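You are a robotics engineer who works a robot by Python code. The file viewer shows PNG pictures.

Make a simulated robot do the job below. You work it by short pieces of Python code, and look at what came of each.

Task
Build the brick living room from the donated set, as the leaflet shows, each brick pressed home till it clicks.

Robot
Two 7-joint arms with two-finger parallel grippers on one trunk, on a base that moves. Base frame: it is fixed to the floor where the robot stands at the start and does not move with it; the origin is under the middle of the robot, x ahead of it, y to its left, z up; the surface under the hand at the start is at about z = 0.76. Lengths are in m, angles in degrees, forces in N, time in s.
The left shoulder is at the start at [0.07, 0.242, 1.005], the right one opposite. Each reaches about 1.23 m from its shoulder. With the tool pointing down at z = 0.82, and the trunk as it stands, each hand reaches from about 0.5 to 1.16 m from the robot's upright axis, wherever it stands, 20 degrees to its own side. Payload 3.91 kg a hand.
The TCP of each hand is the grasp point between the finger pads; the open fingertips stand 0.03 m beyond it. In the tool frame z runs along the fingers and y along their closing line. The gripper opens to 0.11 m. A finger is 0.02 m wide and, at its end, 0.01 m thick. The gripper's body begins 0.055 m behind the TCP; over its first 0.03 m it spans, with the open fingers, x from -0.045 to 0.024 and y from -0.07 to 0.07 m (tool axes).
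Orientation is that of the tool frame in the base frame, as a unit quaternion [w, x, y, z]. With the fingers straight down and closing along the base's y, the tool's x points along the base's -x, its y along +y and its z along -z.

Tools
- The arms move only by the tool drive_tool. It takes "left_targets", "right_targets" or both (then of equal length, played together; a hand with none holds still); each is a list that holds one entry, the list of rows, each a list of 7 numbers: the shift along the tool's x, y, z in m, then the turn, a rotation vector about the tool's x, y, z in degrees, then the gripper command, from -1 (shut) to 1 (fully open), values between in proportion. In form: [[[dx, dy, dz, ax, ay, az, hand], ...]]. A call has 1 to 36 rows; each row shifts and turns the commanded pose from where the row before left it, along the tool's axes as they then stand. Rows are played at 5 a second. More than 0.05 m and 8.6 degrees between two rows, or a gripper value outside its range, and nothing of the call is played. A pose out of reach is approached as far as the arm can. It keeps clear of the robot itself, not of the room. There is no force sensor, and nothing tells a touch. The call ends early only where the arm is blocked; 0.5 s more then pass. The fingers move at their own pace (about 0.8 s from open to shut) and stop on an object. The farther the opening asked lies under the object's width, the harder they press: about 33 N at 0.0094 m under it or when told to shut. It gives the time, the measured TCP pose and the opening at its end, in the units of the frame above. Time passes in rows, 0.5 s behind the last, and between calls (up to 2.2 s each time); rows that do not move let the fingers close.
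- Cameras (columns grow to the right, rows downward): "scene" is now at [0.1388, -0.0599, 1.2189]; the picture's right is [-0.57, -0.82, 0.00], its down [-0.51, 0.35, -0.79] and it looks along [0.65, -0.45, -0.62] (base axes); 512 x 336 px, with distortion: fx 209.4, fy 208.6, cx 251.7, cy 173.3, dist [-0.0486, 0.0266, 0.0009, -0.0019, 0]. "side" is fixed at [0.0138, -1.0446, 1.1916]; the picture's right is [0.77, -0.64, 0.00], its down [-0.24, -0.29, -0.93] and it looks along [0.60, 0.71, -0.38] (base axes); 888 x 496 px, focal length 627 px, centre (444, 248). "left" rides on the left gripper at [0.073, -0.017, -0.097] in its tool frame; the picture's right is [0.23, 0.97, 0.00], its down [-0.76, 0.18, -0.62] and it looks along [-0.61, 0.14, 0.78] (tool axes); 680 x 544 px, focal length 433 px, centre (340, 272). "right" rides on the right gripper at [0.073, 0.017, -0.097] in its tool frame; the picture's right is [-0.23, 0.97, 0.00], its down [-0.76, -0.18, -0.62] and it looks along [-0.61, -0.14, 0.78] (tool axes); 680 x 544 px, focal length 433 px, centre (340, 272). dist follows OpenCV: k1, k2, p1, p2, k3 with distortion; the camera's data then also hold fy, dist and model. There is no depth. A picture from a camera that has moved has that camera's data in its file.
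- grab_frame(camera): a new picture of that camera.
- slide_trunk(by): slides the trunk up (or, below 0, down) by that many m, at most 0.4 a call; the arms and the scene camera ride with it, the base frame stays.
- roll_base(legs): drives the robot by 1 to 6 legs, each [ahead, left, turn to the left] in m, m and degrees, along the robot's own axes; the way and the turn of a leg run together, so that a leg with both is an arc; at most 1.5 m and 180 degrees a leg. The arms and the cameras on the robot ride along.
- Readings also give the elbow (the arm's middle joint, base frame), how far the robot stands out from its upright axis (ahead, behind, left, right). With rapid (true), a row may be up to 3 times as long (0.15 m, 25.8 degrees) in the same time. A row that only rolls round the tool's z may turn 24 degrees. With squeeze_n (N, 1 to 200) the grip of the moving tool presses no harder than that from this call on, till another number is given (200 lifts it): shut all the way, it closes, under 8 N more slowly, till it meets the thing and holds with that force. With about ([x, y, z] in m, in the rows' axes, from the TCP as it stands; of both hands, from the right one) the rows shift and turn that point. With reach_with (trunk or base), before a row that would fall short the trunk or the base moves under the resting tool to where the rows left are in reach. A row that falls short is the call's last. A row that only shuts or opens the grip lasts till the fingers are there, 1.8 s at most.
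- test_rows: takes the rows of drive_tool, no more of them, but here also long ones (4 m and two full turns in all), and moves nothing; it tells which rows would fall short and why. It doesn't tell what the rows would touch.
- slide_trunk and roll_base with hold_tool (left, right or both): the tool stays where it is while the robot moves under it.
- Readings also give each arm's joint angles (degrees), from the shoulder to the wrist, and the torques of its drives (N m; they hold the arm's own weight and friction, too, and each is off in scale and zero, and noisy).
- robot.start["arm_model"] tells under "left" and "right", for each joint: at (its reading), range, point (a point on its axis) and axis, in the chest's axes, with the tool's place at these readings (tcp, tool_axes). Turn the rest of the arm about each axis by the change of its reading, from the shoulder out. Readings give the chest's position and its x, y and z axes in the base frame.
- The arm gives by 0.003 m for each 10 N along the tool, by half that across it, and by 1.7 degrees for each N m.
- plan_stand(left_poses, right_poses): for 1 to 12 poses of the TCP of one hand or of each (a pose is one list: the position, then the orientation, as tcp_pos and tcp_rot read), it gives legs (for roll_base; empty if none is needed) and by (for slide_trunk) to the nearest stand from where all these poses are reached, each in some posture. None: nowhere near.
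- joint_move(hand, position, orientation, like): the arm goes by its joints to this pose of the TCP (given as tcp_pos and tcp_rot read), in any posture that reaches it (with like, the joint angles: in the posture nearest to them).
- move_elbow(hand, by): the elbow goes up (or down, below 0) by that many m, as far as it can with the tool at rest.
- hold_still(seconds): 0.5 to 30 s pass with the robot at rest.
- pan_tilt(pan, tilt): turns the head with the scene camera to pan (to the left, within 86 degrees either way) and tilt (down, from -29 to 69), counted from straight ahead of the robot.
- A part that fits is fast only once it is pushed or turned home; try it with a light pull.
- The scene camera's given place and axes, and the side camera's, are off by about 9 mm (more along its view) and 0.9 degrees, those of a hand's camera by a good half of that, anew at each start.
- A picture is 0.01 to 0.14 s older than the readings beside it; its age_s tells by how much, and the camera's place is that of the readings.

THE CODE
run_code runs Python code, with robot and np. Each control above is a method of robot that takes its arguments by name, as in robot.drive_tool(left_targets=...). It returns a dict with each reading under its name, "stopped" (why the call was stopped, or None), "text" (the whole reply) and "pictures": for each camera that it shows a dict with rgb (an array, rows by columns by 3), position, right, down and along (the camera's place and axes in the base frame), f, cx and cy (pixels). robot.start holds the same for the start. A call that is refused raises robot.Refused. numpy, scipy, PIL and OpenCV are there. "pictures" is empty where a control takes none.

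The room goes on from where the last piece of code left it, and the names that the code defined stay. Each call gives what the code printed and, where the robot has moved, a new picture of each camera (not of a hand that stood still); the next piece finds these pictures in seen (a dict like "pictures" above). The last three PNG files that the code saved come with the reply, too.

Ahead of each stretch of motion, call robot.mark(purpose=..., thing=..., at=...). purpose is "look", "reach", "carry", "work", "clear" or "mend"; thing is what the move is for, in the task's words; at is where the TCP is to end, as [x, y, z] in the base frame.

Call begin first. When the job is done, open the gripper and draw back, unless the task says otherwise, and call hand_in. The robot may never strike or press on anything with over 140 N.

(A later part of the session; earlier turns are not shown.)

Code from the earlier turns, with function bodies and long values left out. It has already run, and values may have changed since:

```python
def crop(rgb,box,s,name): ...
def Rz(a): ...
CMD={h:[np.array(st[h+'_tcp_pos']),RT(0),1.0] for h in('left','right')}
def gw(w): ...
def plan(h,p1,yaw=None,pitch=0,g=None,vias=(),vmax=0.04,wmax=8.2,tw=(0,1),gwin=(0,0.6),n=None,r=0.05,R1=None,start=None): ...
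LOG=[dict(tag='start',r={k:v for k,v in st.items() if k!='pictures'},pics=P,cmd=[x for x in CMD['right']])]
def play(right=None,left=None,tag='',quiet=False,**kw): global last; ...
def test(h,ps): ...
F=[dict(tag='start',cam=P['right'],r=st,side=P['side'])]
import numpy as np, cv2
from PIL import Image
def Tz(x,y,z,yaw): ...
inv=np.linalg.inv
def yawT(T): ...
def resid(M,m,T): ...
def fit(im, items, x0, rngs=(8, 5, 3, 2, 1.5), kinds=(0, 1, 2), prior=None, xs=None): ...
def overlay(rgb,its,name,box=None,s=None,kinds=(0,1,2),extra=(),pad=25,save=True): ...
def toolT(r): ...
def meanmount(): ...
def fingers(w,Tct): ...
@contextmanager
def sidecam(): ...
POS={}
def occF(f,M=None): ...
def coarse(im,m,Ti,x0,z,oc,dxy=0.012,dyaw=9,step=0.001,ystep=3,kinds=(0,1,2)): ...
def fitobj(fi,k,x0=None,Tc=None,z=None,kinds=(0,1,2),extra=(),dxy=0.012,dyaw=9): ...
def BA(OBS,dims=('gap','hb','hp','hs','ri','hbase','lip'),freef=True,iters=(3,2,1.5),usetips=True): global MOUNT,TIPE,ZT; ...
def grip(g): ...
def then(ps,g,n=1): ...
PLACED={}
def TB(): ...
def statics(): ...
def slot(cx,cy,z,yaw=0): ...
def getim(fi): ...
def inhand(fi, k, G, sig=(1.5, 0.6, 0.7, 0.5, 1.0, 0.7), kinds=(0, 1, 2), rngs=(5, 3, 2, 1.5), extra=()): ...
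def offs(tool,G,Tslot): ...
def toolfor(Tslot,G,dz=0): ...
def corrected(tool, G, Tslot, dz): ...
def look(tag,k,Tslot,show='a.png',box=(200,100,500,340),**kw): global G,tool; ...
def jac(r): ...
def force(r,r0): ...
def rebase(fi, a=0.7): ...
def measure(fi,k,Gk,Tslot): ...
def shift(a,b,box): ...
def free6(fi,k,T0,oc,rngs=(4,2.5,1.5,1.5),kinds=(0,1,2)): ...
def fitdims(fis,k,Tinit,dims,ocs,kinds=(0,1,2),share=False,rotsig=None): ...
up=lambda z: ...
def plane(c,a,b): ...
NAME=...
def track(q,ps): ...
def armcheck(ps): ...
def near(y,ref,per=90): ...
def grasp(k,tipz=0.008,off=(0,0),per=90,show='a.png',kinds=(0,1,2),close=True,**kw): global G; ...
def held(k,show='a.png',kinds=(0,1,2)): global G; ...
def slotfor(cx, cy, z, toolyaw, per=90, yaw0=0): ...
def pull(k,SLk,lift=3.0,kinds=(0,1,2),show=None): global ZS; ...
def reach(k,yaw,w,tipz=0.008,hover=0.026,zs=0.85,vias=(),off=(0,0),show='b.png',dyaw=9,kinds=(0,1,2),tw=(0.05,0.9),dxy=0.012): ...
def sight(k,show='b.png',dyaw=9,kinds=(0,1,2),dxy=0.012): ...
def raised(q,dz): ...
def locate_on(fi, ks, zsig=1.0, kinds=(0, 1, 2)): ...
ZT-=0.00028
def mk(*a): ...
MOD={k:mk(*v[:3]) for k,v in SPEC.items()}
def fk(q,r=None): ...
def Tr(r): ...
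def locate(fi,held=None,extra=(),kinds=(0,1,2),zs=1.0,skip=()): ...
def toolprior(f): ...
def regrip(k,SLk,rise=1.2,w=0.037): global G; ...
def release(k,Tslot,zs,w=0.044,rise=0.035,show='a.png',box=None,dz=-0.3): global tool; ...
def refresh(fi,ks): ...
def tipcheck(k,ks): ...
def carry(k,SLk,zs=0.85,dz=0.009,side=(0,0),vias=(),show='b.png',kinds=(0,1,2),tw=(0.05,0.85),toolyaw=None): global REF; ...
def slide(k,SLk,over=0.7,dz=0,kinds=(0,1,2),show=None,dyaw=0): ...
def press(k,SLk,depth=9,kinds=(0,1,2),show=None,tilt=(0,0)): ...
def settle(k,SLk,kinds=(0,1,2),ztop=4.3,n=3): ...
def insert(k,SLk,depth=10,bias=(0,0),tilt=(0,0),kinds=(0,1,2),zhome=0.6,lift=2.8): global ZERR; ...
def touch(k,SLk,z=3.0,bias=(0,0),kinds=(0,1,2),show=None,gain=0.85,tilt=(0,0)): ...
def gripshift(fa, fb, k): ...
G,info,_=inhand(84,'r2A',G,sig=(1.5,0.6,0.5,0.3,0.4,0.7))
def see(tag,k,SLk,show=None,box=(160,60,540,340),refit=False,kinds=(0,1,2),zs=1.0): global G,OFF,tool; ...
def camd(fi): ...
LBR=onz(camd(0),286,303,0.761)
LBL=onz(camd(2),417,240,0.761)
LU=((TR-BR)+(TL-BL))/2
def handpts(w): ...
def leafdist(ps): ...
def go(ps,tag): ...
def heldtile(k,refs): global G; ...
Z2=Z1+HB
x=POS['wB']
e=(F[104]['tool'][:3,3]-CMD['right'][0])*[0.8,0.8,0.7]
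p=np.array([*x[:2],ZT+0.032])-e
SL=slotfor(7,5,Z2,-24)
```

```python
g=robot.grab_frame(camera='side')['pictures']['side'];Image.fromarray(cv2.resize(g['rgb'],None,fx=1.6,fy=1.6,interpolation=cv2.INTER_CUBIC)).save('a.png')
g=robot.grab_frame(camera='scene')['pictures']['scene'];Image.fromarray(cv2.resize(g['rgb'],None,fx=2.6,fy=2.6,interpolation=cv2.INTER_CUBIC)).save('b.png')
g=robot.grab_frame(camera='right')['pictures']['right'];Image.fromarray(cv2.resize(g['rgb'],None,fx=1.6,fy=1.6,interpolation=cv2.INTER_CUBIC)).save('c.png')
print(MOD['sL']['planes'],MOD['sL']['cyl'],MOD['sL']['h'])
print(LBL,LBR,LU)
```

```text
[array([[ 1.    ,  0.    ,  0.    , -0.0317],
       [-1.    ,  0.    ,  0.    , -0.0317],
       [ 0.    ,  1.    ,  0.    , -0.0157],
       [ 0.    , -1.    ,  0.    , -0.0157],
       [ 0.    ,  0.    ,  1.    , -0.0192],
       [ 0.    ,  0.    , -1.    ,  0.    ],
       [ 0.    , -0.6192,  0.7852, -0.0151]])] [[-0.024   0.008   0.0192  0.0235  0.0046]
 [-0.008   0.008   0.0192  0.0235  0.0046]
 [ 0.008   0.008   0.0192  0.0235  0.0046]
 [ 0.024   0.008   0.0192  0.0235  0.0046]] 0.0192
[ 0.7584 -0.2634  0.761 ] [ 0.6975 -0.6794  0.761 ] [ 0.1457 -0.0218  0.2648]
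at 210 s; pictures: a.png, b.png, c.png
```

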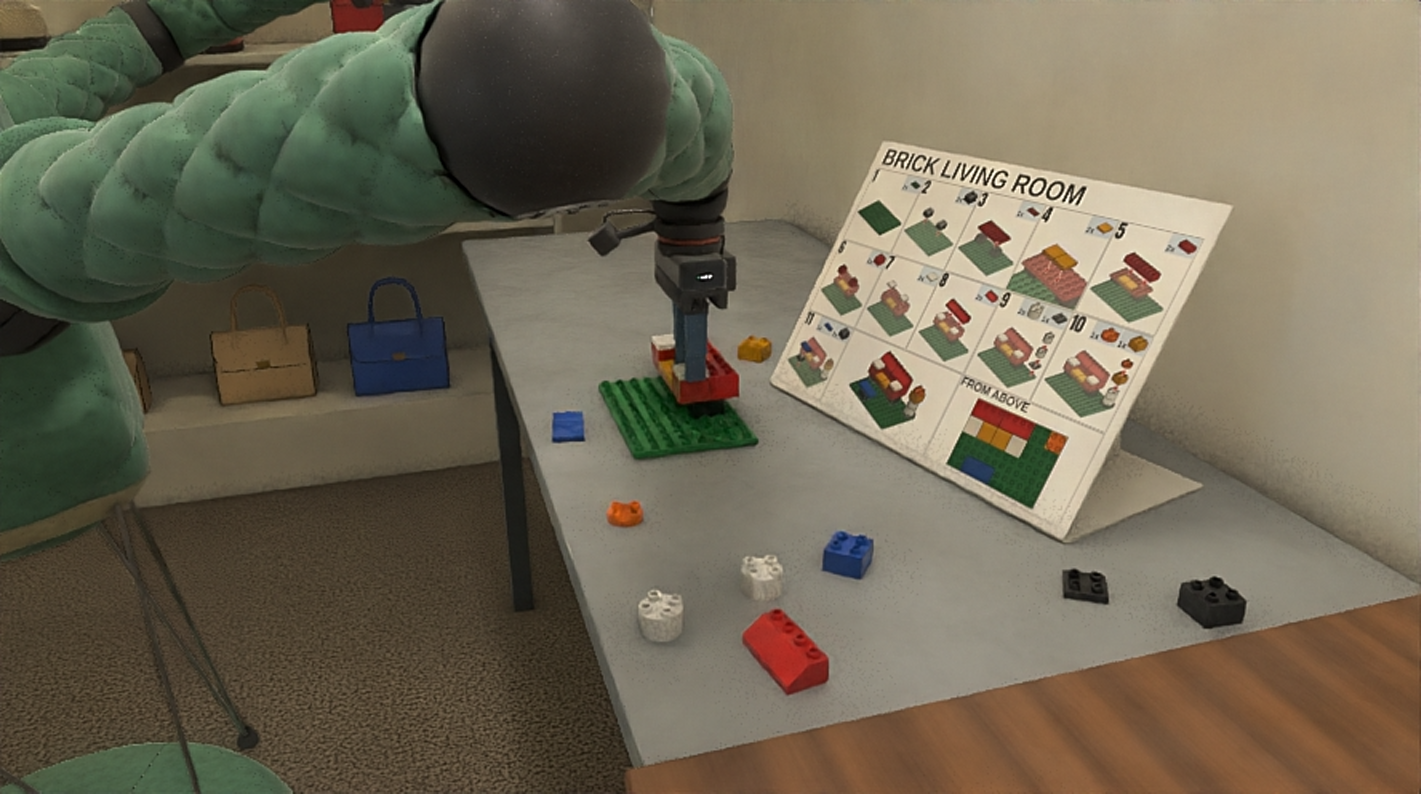

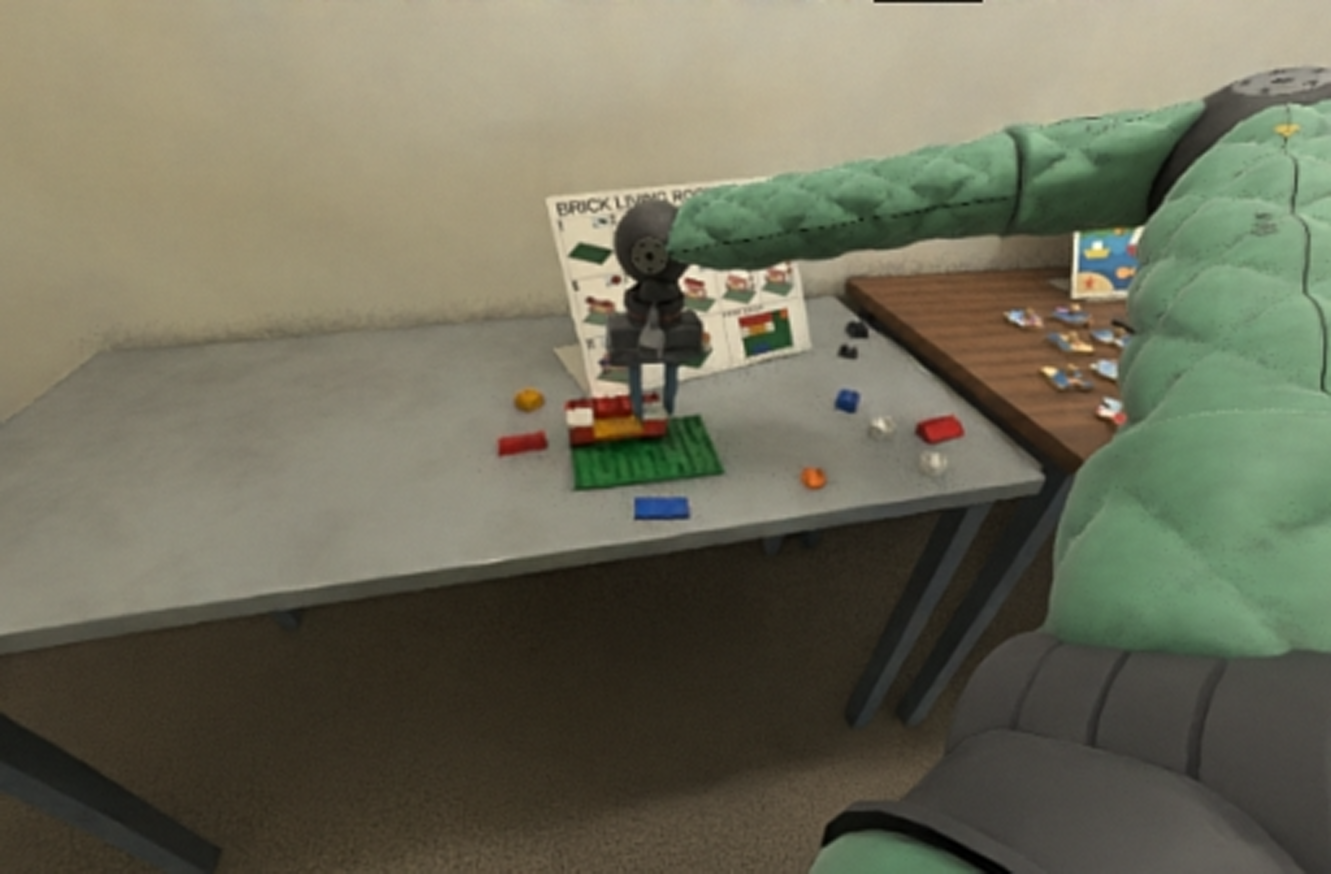

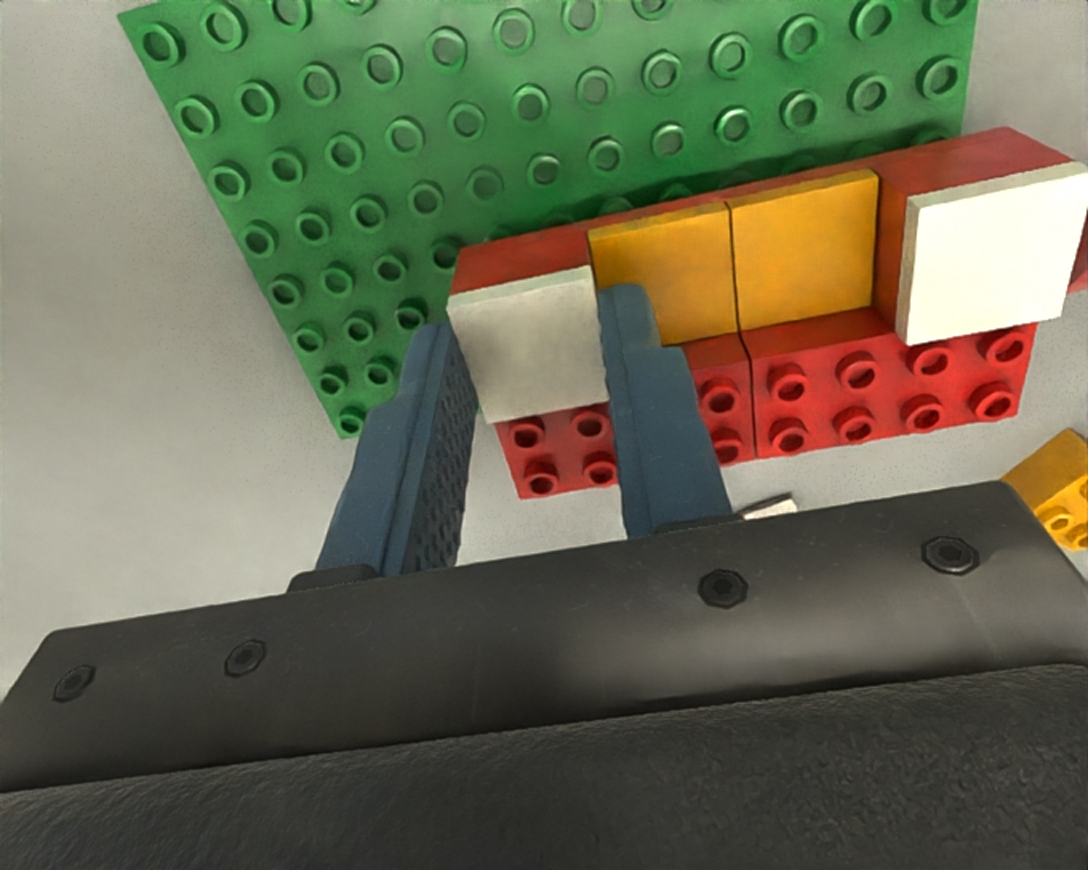

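```python
for m,T in fingers(0.074,np.eye(4)): print(np.round(m['planes'][0],4).tolist(),np.round(T[:3,3],4))
T=inv(TB())@Tz(*POS['sL'][:2],ZT,POS['sL'][2]);print('sL in plate frame',T[:3,3],yawT(T))
for e in LOG:
    if e['tag'].startswith(('touch','press')):print(e['tag'],e['r']['right_tcp_pos'][2],round(e['cmd'][0][2],4),end=' | ')
```

```text
[[1.0, 0.0, 0.0, -0.0108], [-1.0, 0.0, 0.0, -0.0108], [0.0, 1.0, 0.0, 0.0368], [0.0, -1.0, 0.0, -0.0477], [0.0, 0.0, 1.0, -0.0305], [0.0, 0.0, -1.0, -0.06]] [0. 0. 0.]
[[1.0, 0.0, 0.0, -0.0108], [-1.0, 0.0, 0.0, -0.0108], [0.0, 1.0, 0.0, 0.037], [0.0, -1.0, 0.0, -0.055], [0.0, 0.0, 1.0, -0.008], [0.0, 0.0, -1.0, -0.06]] [0. 0. 0.]
[[1.0, 0.0, 0.0, -0.0108], [-1.0, 0.0, 0.0, -0.0108], [0.0, 1.0, 0.0, -0.0477], [0.0, -1.0, 0.0, 0.0368], [0.0, 0.0, 1.0, -0.0305], [0.0, 0.0, -1.0, -0.06]] [0. 0. 0.]
[[1.0, 0.0, 0.0, -0.0108], [-1.0, 0.0, 0.0, -0.0108], [0.0, 1.0, 0.0, -0.055], [0.0, -1.0, 0.0, 0.037], [0.0, 0.0, 1.0, -0.008], [0.0, 0.0, -1.0, -0.06]] [0. 0. 0.]
sL in plate frame [-0.1588  0.0436  0.    ] -174.11048911836812
press 0.8087 0.8004 | press 0.8085 0.7964 | press 0.8051 0.7972 | touch kB 0.8077 0.8063 | press kB 0.8036 0.7933 | touch plate 0.82 0.8183 | press plate 0.8153 0.8036 | press plate 0.8133 0.7991 | touch yL 0.8292 0.829 | press yL 0.8256 0.8165 | press yL 0.827 0.8175 | touch yR 0.8288 0.8272 | press yR 0.8248 0.8164 | press yR 0.8265 0.8166 | touch r4L 0.8343 0.8333 | press r4L 0.8302 0.8181 | touch r4R 0.8342 0.8336 | press r4R 0.8309 0.8182 | touch r2A 0.8328 0.8338 | press r2A 0.8305 0.8203 | touch r2B 0.8343 0.8332 | press r2B 0.8314 0.8206 | touch wA 0.8454 0.8441 | press wA 0.8413 0.8315 | touch wB 0.8444 0.8444 | press wB 0.8415 0.832 |
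at 210 s; pictures: none, as the robot has not moved
```

```python
def boxpts(lo,hi,n=(3,3,6)): return np.array([(a,b,c) for a in np.linspace(lo[0],hi[0],n[0]) for b in np.linspace(lo[1],hi[1],n[1]) for c in np.linspace(lo[2],hi[2],n[2])])
def fingpts(w):
    o=[]
    for s in(-1,1):
        o+=[boxpts((-0.0108,s*w/2,0.0),(0.0108,s*(w/2+0.0105),0.0302)),boxpts((-0.0108,s*w/2,-0.055),(0.0108,s*(w/2+0.018),0.008),(3,3,10))]
    return np.concatenate(o+[boxpts((-0.045,-0.07,-0.085),(0.024,0.07,-0.055),(6,12,2))])
def sdist(X,m,T):
    Y=(X-T[:3,3])@T[:3,:3];P_=m['planes'][0];d=Y@P_[:,:3].T+P_[:,3]
    out=np.where(d.max(1)>0,np.maximum(d.max(1),np.linalg.norm(np.maximum(d[:,:6],0),axis=1) if len(P_)<=7 else 0),d.max(1))
    for c in m['cyl']:
        r=np.hypot(Y[:,0]-c[0],Y[:,1]-c[1])-c[4];z=np.maximum(Y[:,2]-c[3],c[2]-Y[:,2]);out=np.minimum(out,np.where((r>0)&(z>0),np.hypot(r,z),np.maximum(r,z)))
    return out
def clear(ps,held=None,skip=(),loose=True,w=None):
    W=[(k,MOD[k],TB()@T) for k,T in PLACED.items()]+[('base',MOD['base'],TB())]
    if loose:W+=[(k,MOD[k],Tz(*POS[k][:2],ZT,POS[k][2])) for k in('sL','sR','kp','oA','oB','yb','or','kC','bt','blue') if k not in PLACED and k!=held]
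    out=[];prev=CMD['right']
    for p,R,g in ps:
        best=(1,'')
        for s in(0.33,0.67,1):
            pp=prev[0]+(p-prev[0])*s;X=fingpts(w or max(0.009,(g+1)*0.055))
            if held:m=MOD[held];X=np.r_[X,boxpts((-m['a'],-m['b'],0),(m['a'],m['b'],m['h']),(9,5,2))@G[:3,:3].T+G[:3,3]]
            X=X@R.T+pp
            for k,m,T in W:
                if k in skip or np.linalg.norm(T[:3,3]-pp)>0.22:continue
                best=min(best,(round(float(sdist(X,m,T).min())*1e3,1),k)) if best[1] else (round(float(sdist(X,m,T).min())*1e3,1),k)
        out.append(best);prev=(p,R,g)
    return out
print(MOD['sL']['a'],MOD['sL']['b'])
release('wB',SL,ZS,w=0.040,rise=0.025)
x=POS['sL'];p0=CMD['right'][0];ph=np.array([*x[:2],ZT+0.03+0.007+0.03]);u=(x[:2]-p0[:2])/np.linalg.norm(x[:2]-p0[:2]);zs=0.88
ps=plan('right',ph,-18.1,g=gw(0.076),vias=[(p0[0]+u[0]*0.01,p0[1]+u[1]*0.01,zs),(x[0],x[1],zs)],vmax=0.045,r=0.04,tw=(0.05,0.9))
print(clear(ps))
```

```text
0.031725 0.015725
frame 110 released wB
  loc {'med': 0.25, 'inl': 0.88, 'n': 1710, 'dpri': [1.5, 1.6, 0.0, 0.18, 0.0, -0.01]}
  base [   0.6163   -0.2606 -114.0501]
  placed wB off its seat [-0.53  0.2   1.06 -0.03] {'med': 0.17, 'inl': 0.98, 'n': 120}
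[(22.2, 'wB'), (29.1, 'wB'), (32.9, 'wA'), (33.0, 'wA'), (24.2, 'wA'), (13.3, 'wA'), (10.8, 'wA')]
at 213 s; pictures: scene, right, side, a.png
```

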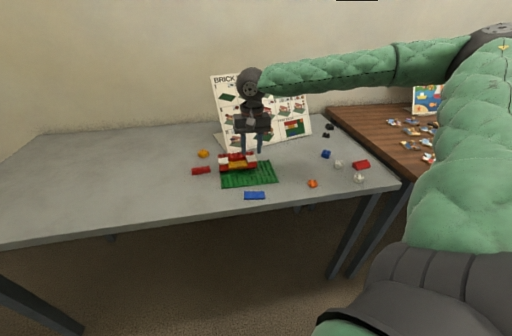

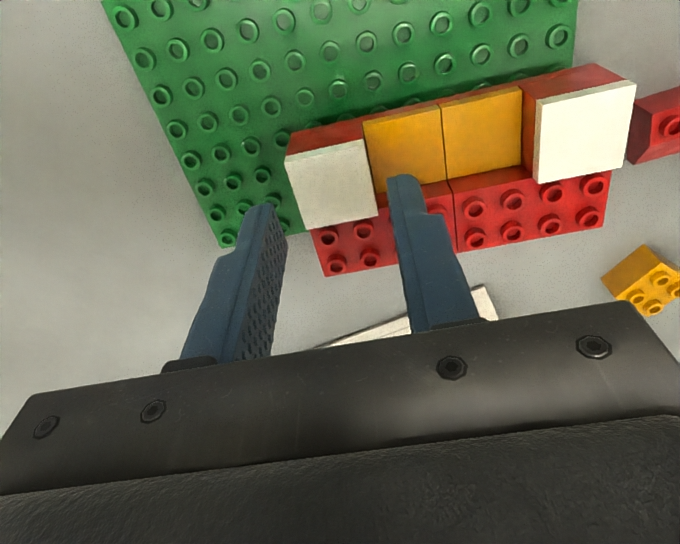

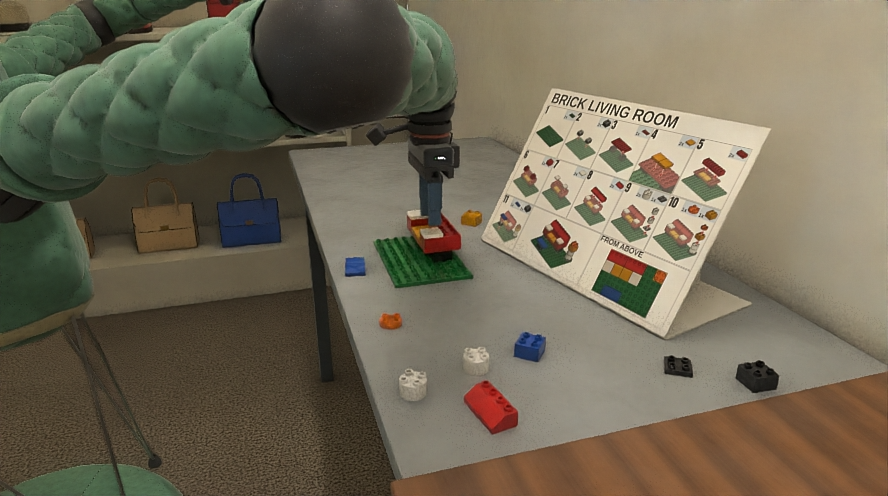

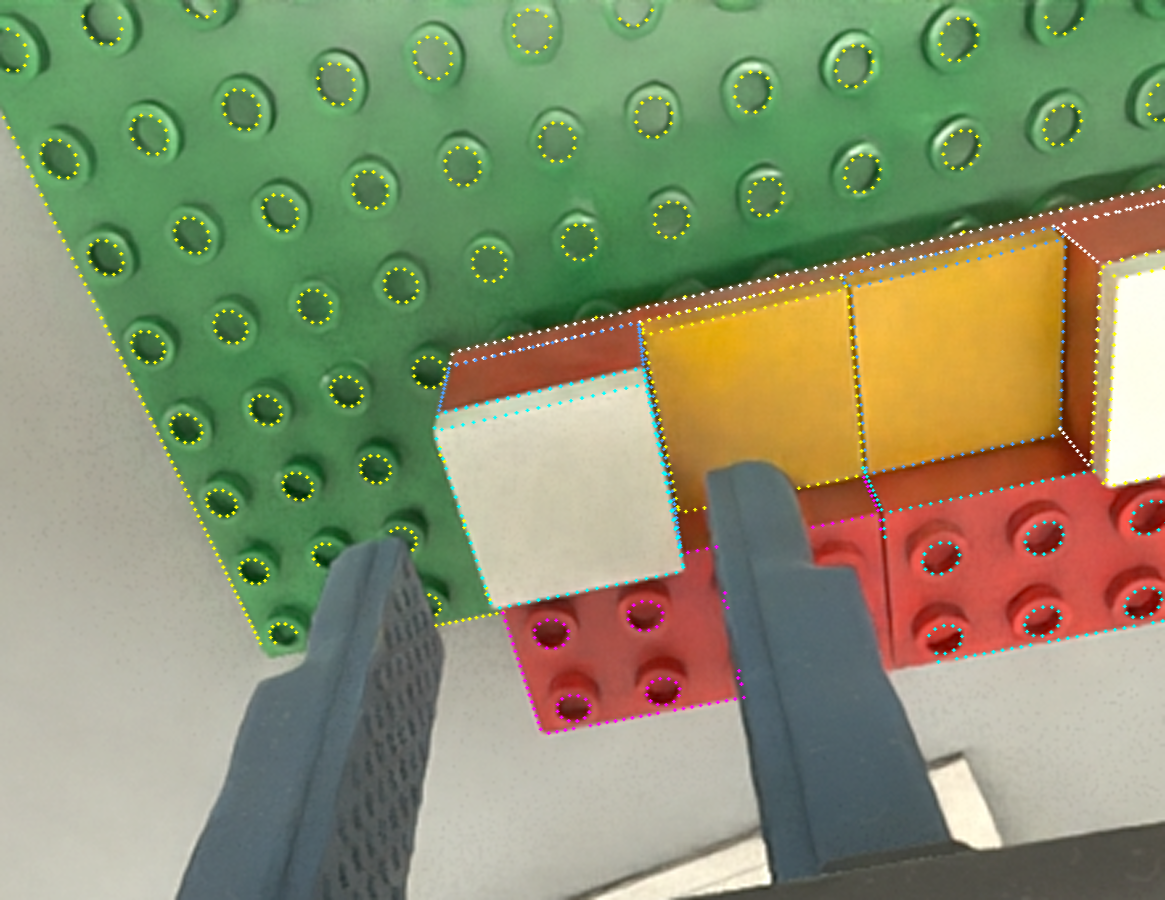

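```python
reach('sL',-18.1,0.076,tipz=0.007,hover=0.03,zs=0.88)
print(inv(TB())@np.r_[POS['sL'][:2],ZT,1])
```

```text
[99] hover sL right t=215.5 pos [0.7205, -0.1338, 0.8268] err mm [-1.3 -1.6  0.6] rot err [ 0.02  0.11 -0.09] w 0.0763 stopped None
   elbow [0.4152, -0.4864, 1.2124] pred [ 0.42 -0.49  1.19] q [-55.3, 135.3, 46.7, 112.2, 107.0, -65.8, 72.7] leaflet 0.089
frame 111 hover sL
   sL [ 0.7215 -0.1321 72.0842] moved [-0.4  0.1  0.2] {'med': 0.34, 'inl': 0.96, 'n': 272}
[-0.1602  0.0437  0.      1.    ]
at 215 s; pictures: scene, right, side, b.png
```

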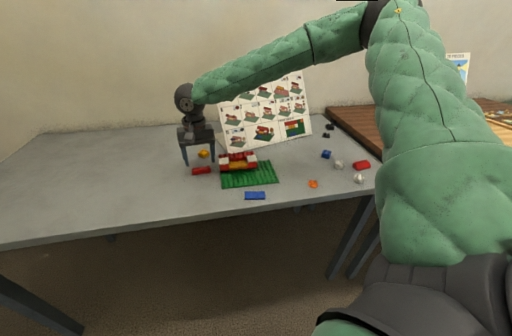

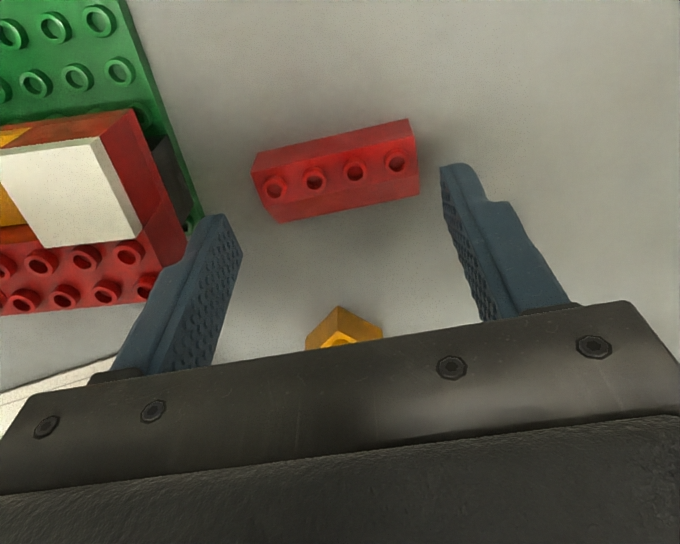

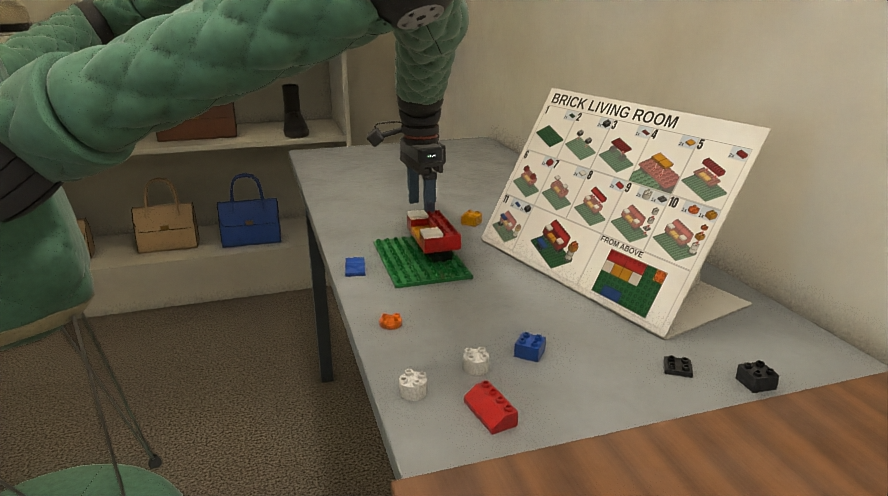

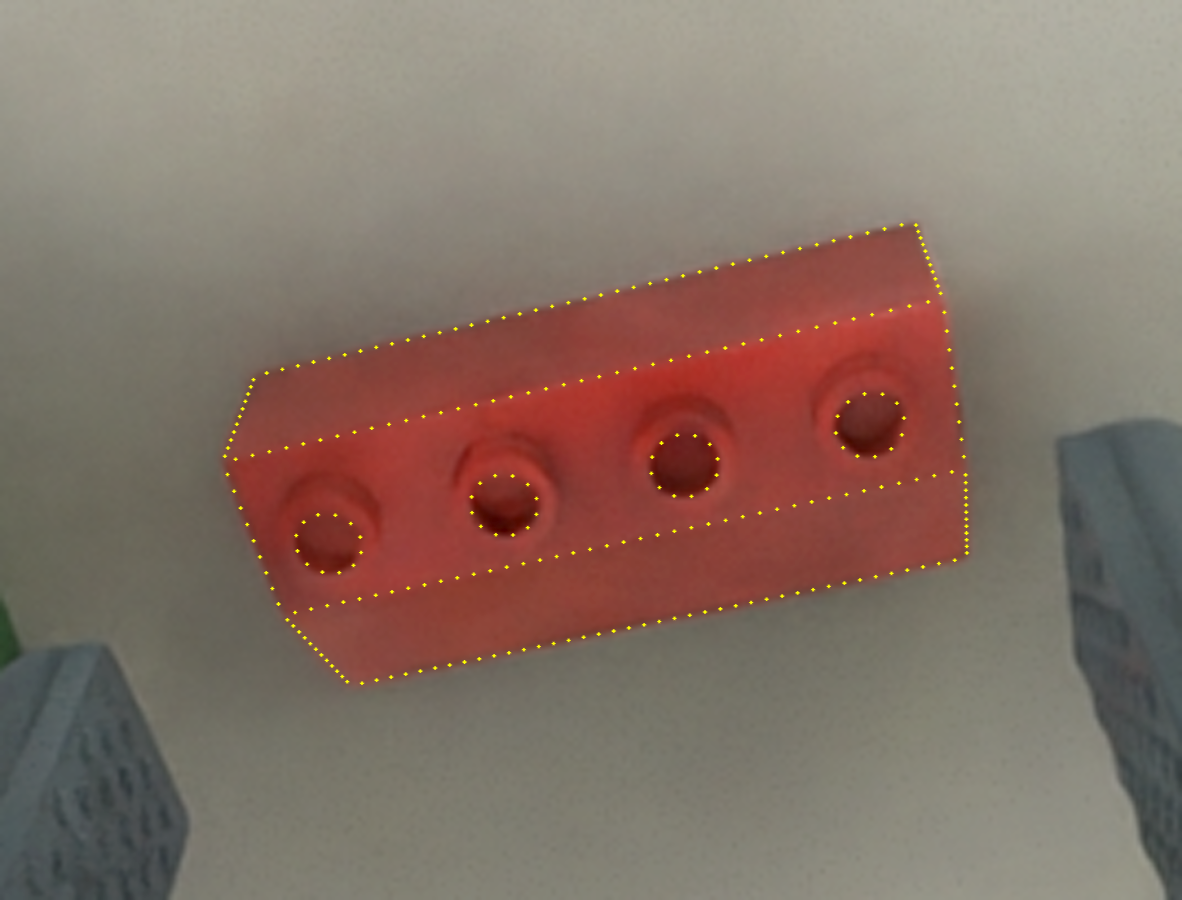

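```python
locate_on(len(F)-1,['sL']);print(POS['sL'])
grasp('sL',0.0075,per=90)
SL=slot(2,7,Z2,0)
p,y=toolfor(SL,G,0.0095);y=near(y,156,360);print(p,y)
p0=CMD['right'][0];zs=0.885
ps=plan('right',p+up(7),y,vias=[(p0[0]+0.001,p0[1]+0.003,zs),(p[0],p[1],zs)],vmax=0.042,r=0.04,tw=(0.17,0.9))
print(len(ps),clear(ps,'sL',w=0.064));print(test('right',ps),armcheck(ps),np.round(leafdist(ps),3))
```

```text
height check [-0.77  0.54  1.52] {'med': 0.22, 'inl': 0.98, 'n': 272} fingertips above table 36.59
[ 0.7211 -0.1319 72.0453]
[100] grasp sL right t=217.6 pos [0.7181, -0.1316, 0.7979] err mm [-3.6 -0.6  1. ] rot err [ 0.15  0.21 -0.35] w 0.0623 stopped None
frame 112 grasp sL
  on table [ 0.7206 -0.1324 71.9758] [-2.03  0.06 38.43] {'med': 0.32, 'inl': 0.83, 'n': 272}
  inhand [-2.12  0.05 38.51] rot 90.18 {'med': 0.27, 'inl': 0.83, 'n': 272, 'd': [-0.09, -0.01, 0.07, -0.04, -0.27, -0.03]}
[ 0.6881 -0.2225  0.8584] 155.77305513840912
35 [(14.7, 'plate'), (14.7, 'plate'), (14.8, 'plate'), (14.9, 'r4L'), (15.0, 'r4L'), (15.1, 'r4L'), (15.2, 'r4L'), (15.2, 'r4L'), (16.8, 'r4L'), (21.2, 'r4L'), (25.1, 'r4L'), (27.9, 'r4L'), (32.7, 'r4L'), (38.3, 'r4L'), (41.3, 'r4L'), (44.1, 'r4L'), (45.9, 'r4L'), (42.4, 'wA'), (36.3, 'wA'), (31.4, 'wA'), (29.5, 'wA'), (29.5, 'wA'), (29.5, 'wA'), (29.5, 'wA'), (29.3, 'wA'), (28.6, 'wA'), (27.5, 'wA'), (25.7, 'wA'), (23.2, 'wA'), (20.0, 'wA'), (16.6, 'wA'), (13.8, 'wA'), (11.8, 'wA'), (10.6, 'wA'), (10.2, 'wA')]
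every row is in reach (np.float64(0.1872243610736396), array([ -60.8816,  119.85  ,   59.4346,  114.3734,  101.4551,  -80.0872, -106.506 ]), array([ 0.3389, -0.5724,  1.1341])) [0.094 0.094 0.095 0.096 0.098 0.1   0.101 0.101 0.1   0.099 0.099 0.102 0.105 0.109 0.111 0.109 0.106 0.103 0.101 0.101 0.101 0.1   0.099 0.099 0.094 0.086
 0.079 0.073 0.069 0.066 0.065 0.063 0.062 0.062 0.062]
at 218 s; pictures: scene, right, side, a.png
```

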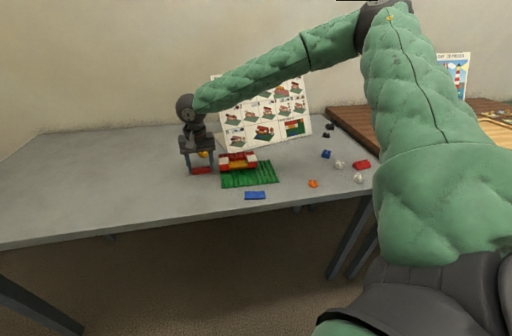

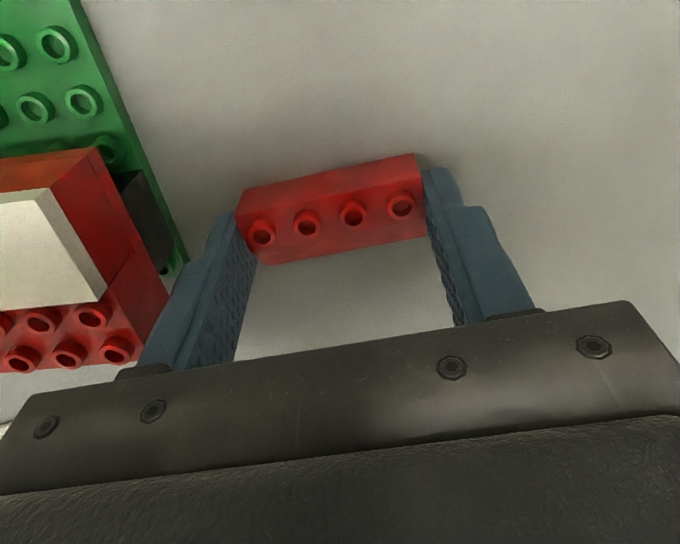

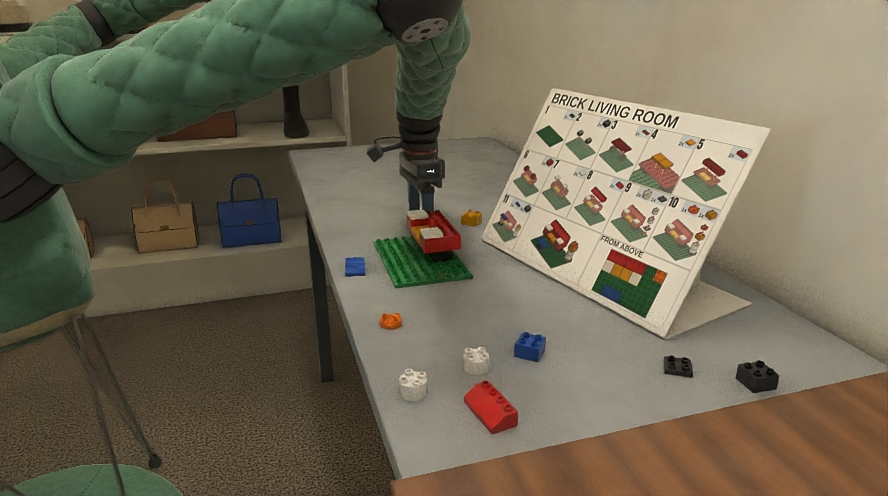

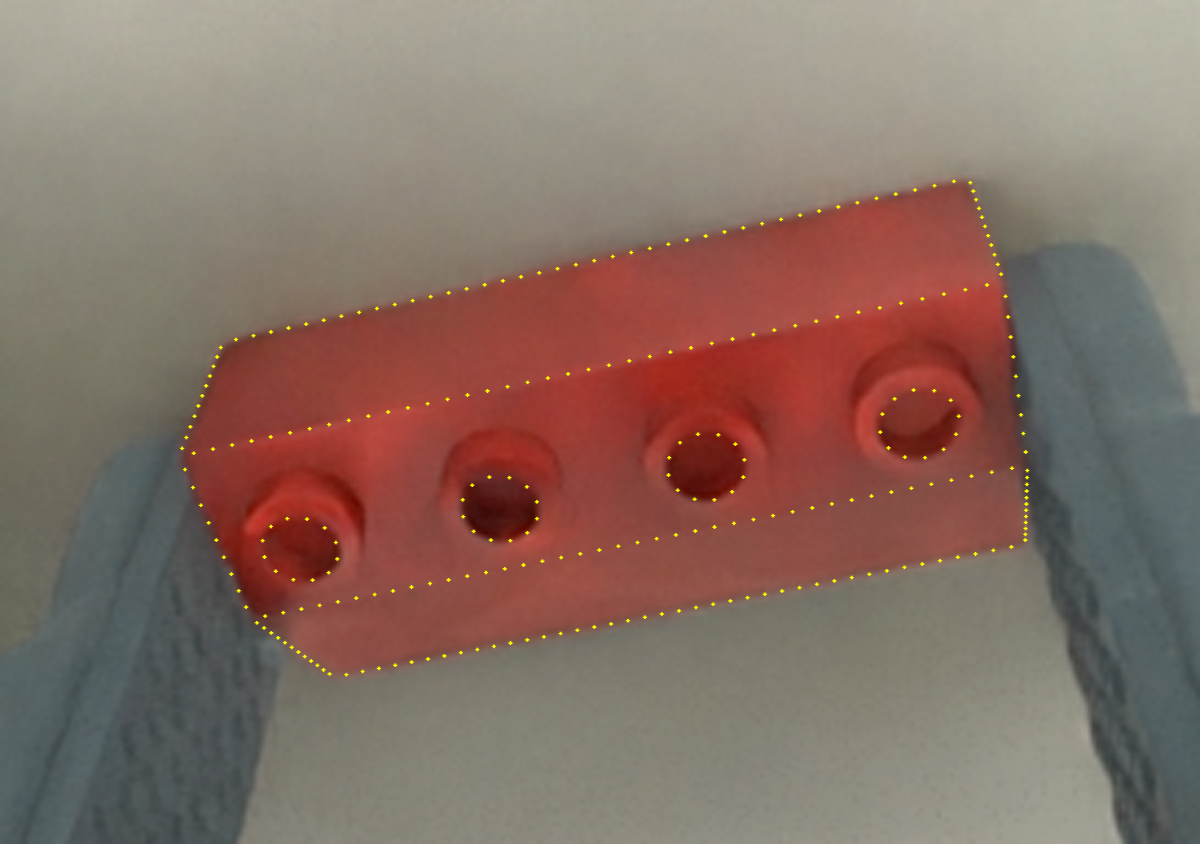

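```python
ps=plan('right',p+up(7),y,vias=[(p0[0],p0[1],zs),(p[0],p[1],zs)],vmax=0.042,r=0.04,tw=(0.04,0.95))
c=clear(ps,'sL',w=0.064);print(len(ps),c)
assert len(ps)<=32 and min(c)[0]>8
carry('sL',SL,zs=0.885,dz=0.0105,side=(0,1.5),tw=(0.04,0.95),toolyaw=156)
```

```text
28 [(14.7, 'plate'), (14.6, 'plate'), (14.5, 'plate'), (14.5, 'r4L'), (15.2, 'r4L'), (16.8, 'r4L'), (19.9, 'r4L'), (27.1, 'r4L'), (32.8, 'r4L'), (38.5, 'r4L'), (41.9, 'r4L'), (45.7, 'r4L'), (46.4, 'wA'), (40.3, 'wA'), (34.0, 'wA'), (30.1, 'wA'), (29.4, 'wA'), (29.5, 'wA'), (29.6, 'wA'), (29.2, 'wA'), (28.3, 'wA'), (26.6, 'wA'), (23.8, 'wA'), (19.9, 'wA'), (15.8, 'wA'), (12.7, 'wA'), (10.9, 'wA'), (10.2, 'wA')]
[101] carry sL right t=224.9 pos [0.6887, -0.2228, 0.8599] err mm [-0.8  0.3  0.5] rot err [ 0.18  0.31 -0.37] w 0.0623 stopped None
   elbow [0.3356, -0.5581, 1.1946] pred [ 0.34 -0.57  1.13] q [-49.9, 124.3, 45.4, 115.2, 105.7, -72.4, -107.1] leaflet 0.057
frame 113 over slot
  over slot: right,back,up [ 1.9   0.48 10.14] tilt,yaw [-0.91 -0.03 -0.41] | hand [0.02, 0.07, 0.01, -0.07, 0.12, -0.17] 0.82 | loc 0.82 1553 [-0.7, -1.1, -0.4, 0.09, 0.27, -0.19] | tool-cmd [-1.4 -1.4 -0.4] F [0. 0. 0.] w 0.0623
at 225 s; pictures: scene, right, side, b.png
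```

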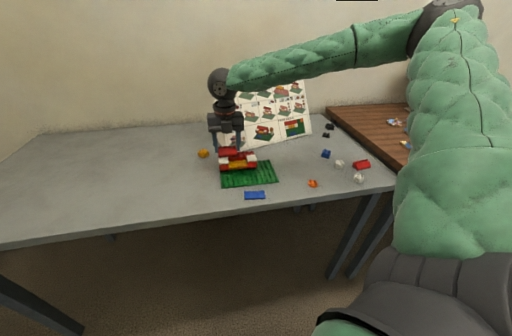

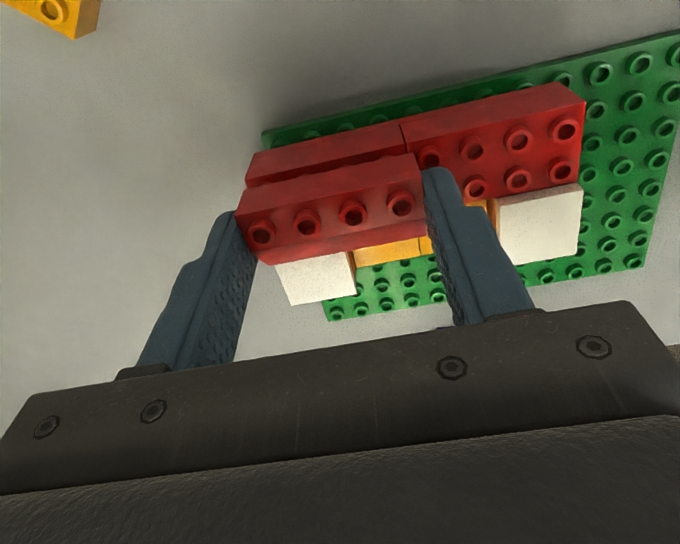

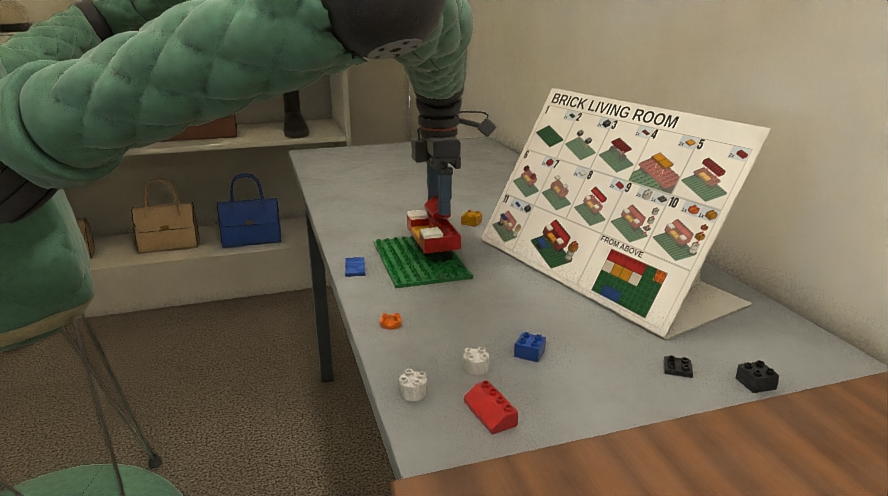

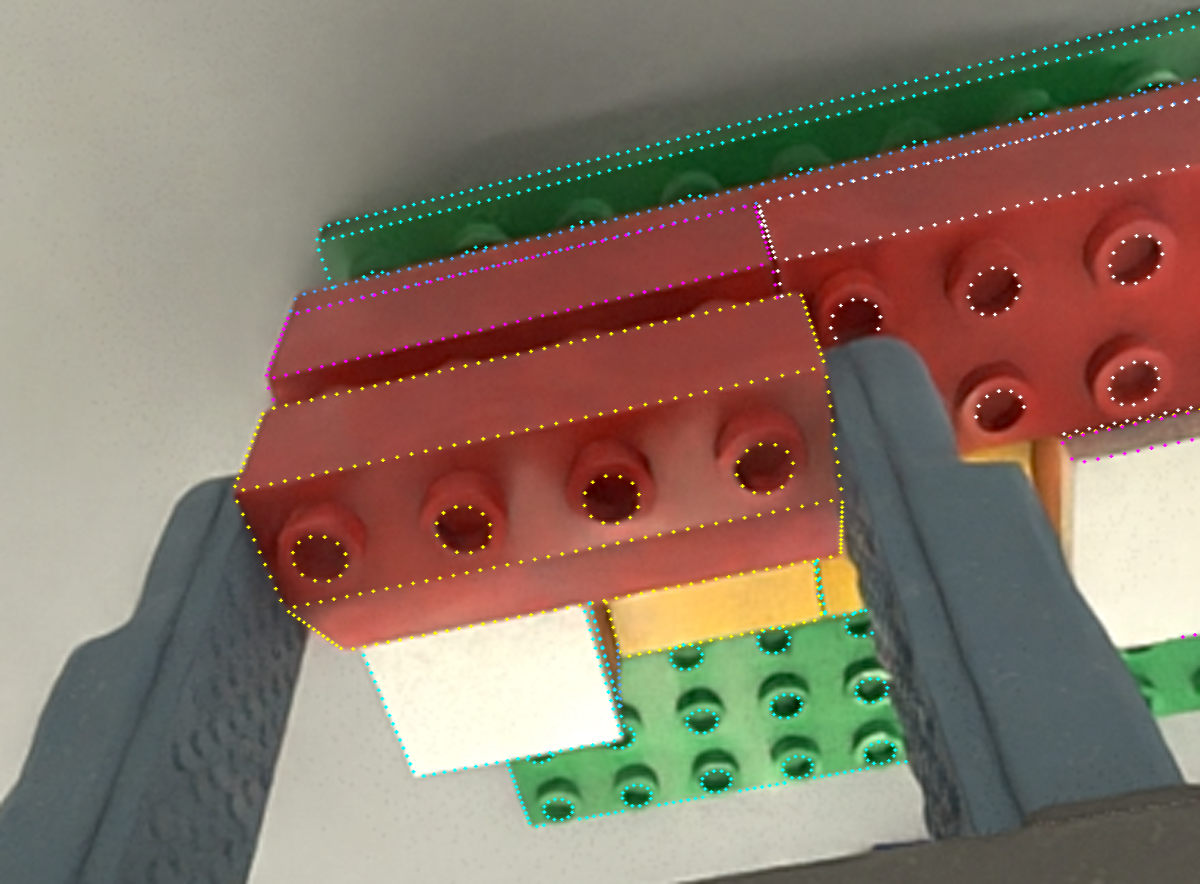

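```python
ok=insert('sL',SL,depth=12,bias=(0,0.3),tilt=(0.6,0));print(ok)
crop(F[-1]['cam']['rgb'],(180,50,620,340),2.6,'a.png')
```

```text
frame 114 touch
  touch: right,back,up [-0.01 -0.01  3.66] tilt,yaw [-0.28 -0.17 -0.07] | hand [0.03, 0.1, -0.01, -0.07, 0.15, -0.15] 0.87 | loc 0.79 1508 [-0.6, 0.4, -0.5, 0.14, 0.45, -0.3] | tool-cmd [-1.4 -0.6  0.3] F [-0.2  1.8 -1. ] w 0.0623
frame 115 press
  press: right,back,up [-0.05  0.03  0.04] tilt,yaw [ 0.09 -0.13 -0.1 ] | hand [-0.2, 0.06, 0.09, -0.03, -0.2, -0.11] 0.84 | loc 0.77 1506 [-0.4, 0.6, -0.3, 0.06, 0.07, -0.36] | tool-cmd [-1.6 -0.5 12.6] F [  1.1   3.7 -28.3] w 0.0623
frame 116 pull
  pull: right,back,up [-0.05  0.09  0.13] tilt,yaw [ 0.06 -0.1  -0.09] | hand [-0.22, 0.01, 0.09, -0.04, -0.23, -0.12] 0.82 | loc 0.79 1506 [0.2, 0.6, -2.5, -0.03, 0.22, -0.35] | tool-cmd [-1.5 -0.6 -2.4] F [-1.1  0.7  2.6] w 0.0623
  hand rose 2.6 brick left its seat by 0.08 HOLDS
True
at 229 s; pictures: scene, right, side, a.png
```

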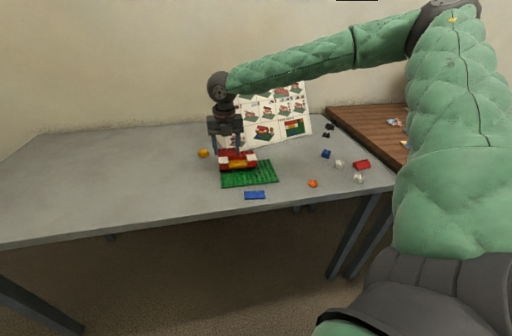

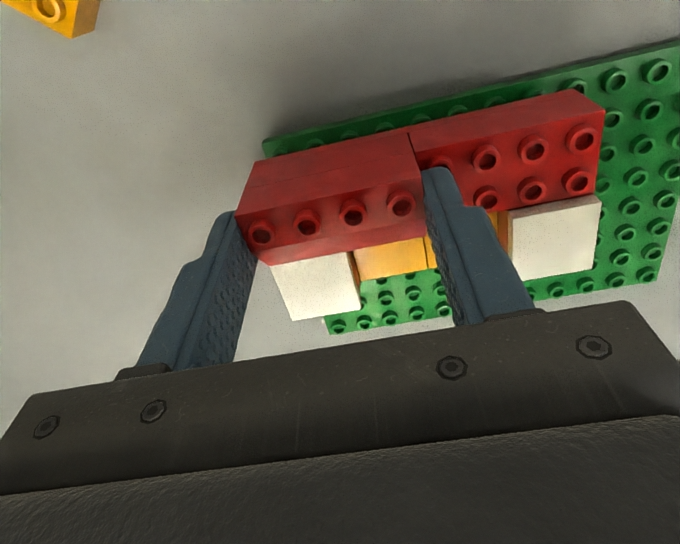

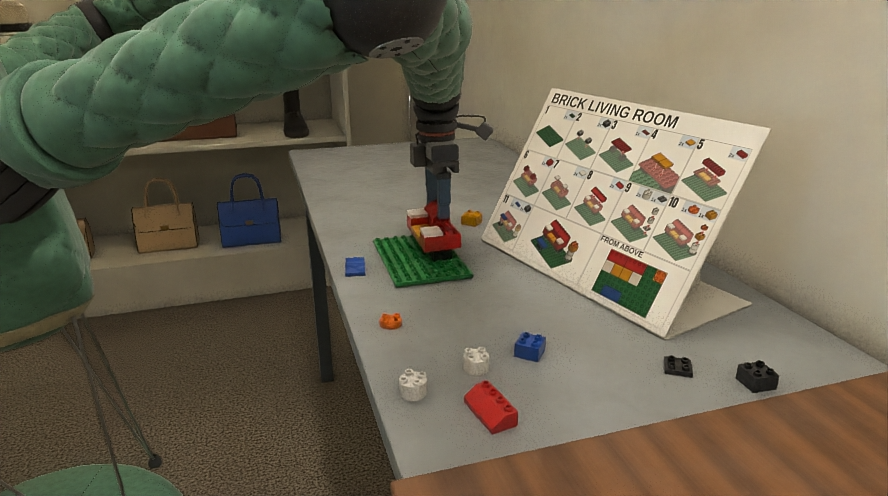

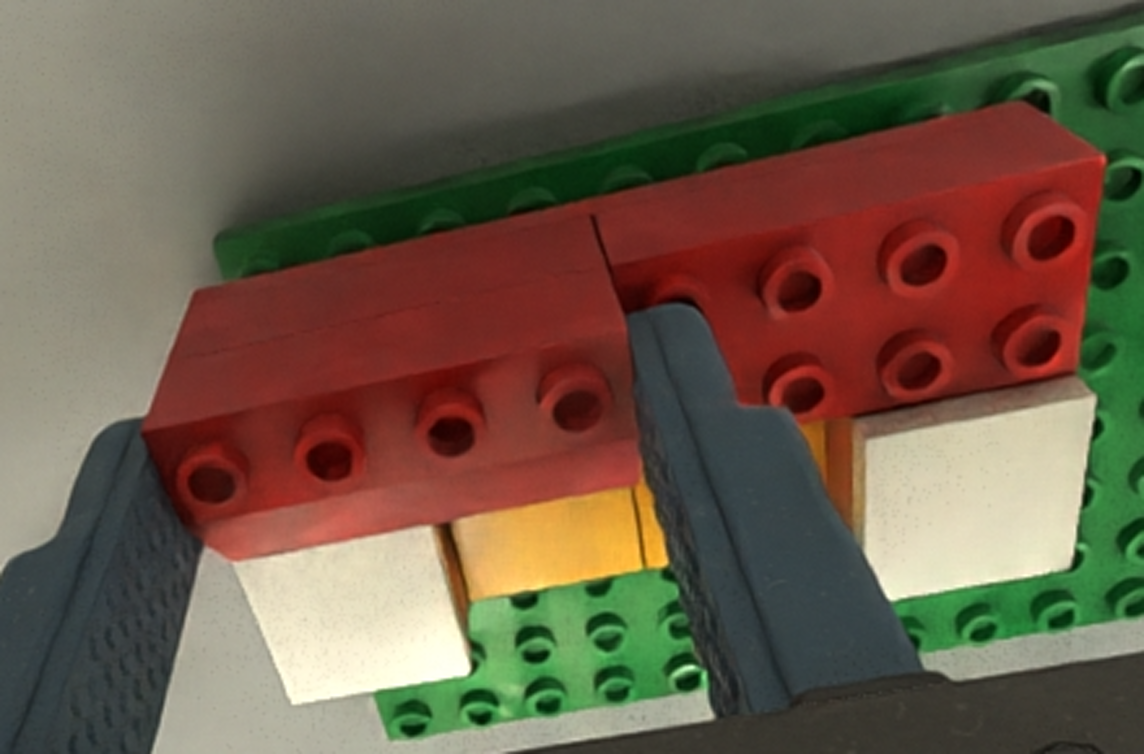

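```python
release('sL',SL,ZS,w=0.074,rise=0.028,box=(150,40,640,360))
x=POS['sR'];xy=x[:2]+Rz(x[2])[:2,:2]@np.array([0,0.008]);p0=CMD['right'][0];ph=np.array([*xy,ZT+0.03+0.019+0.022]);u=(xy-p0[:2])/np.linalg.norm(xy-p0[:2]);zs=0.885
ps=plan('right',ph,76,g=gw(0.024),vias=[(p0[0]+u[0]*0.01,p0[1]+u[1]*0.01,zs),(xy[0],xy[1],zs)],vmax=0.045,r=0.04,tw=(0.05,0.9))
c=clear(ps);print(c,test('right',ps),armcheck(ps),leafdist(ps).min())
```

```text
frame 117 released sL
  loc {'med': 0.27, 'inl': 0.83, 'n': 1980, 'dpri': [-0.3, 1.1, 0.5, 0.01, 0.16, -0.33]}
  base [   0.6165   -0.2614 -113.8547]
  placed sL off its seat [ 0.03 -0.24 -0.26 -0.01] {'med': 0.21, 'inl': 0.87, 'n': 272}
Traceback (most recent call last):
  File "code103", line 4, in <module>
    c=clear(ps);print(c,test('right',ps),armcheck(ps),leafdist(ps).min())
  File "code98", line 25, in clear
    best=min(best,(round(float(sdist(X,m,T).min())*1e3,1),k)) if best[1] else (round(float(sdist(X,m,T).min())*1e3,1),k)
                               ~~~~~^^^^^^^
  File "code98", line 8, in sdist
    Y=(X-T[:3,3])@T[:3,:3];P_=m['planes'][0];d=Y@P_[:,:3].T+P_[:,3]
                              ~~~~~~~~~~~^^^
IndexError: list index out of range
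at 232 s; pictures: scene, right, side, a.png
```

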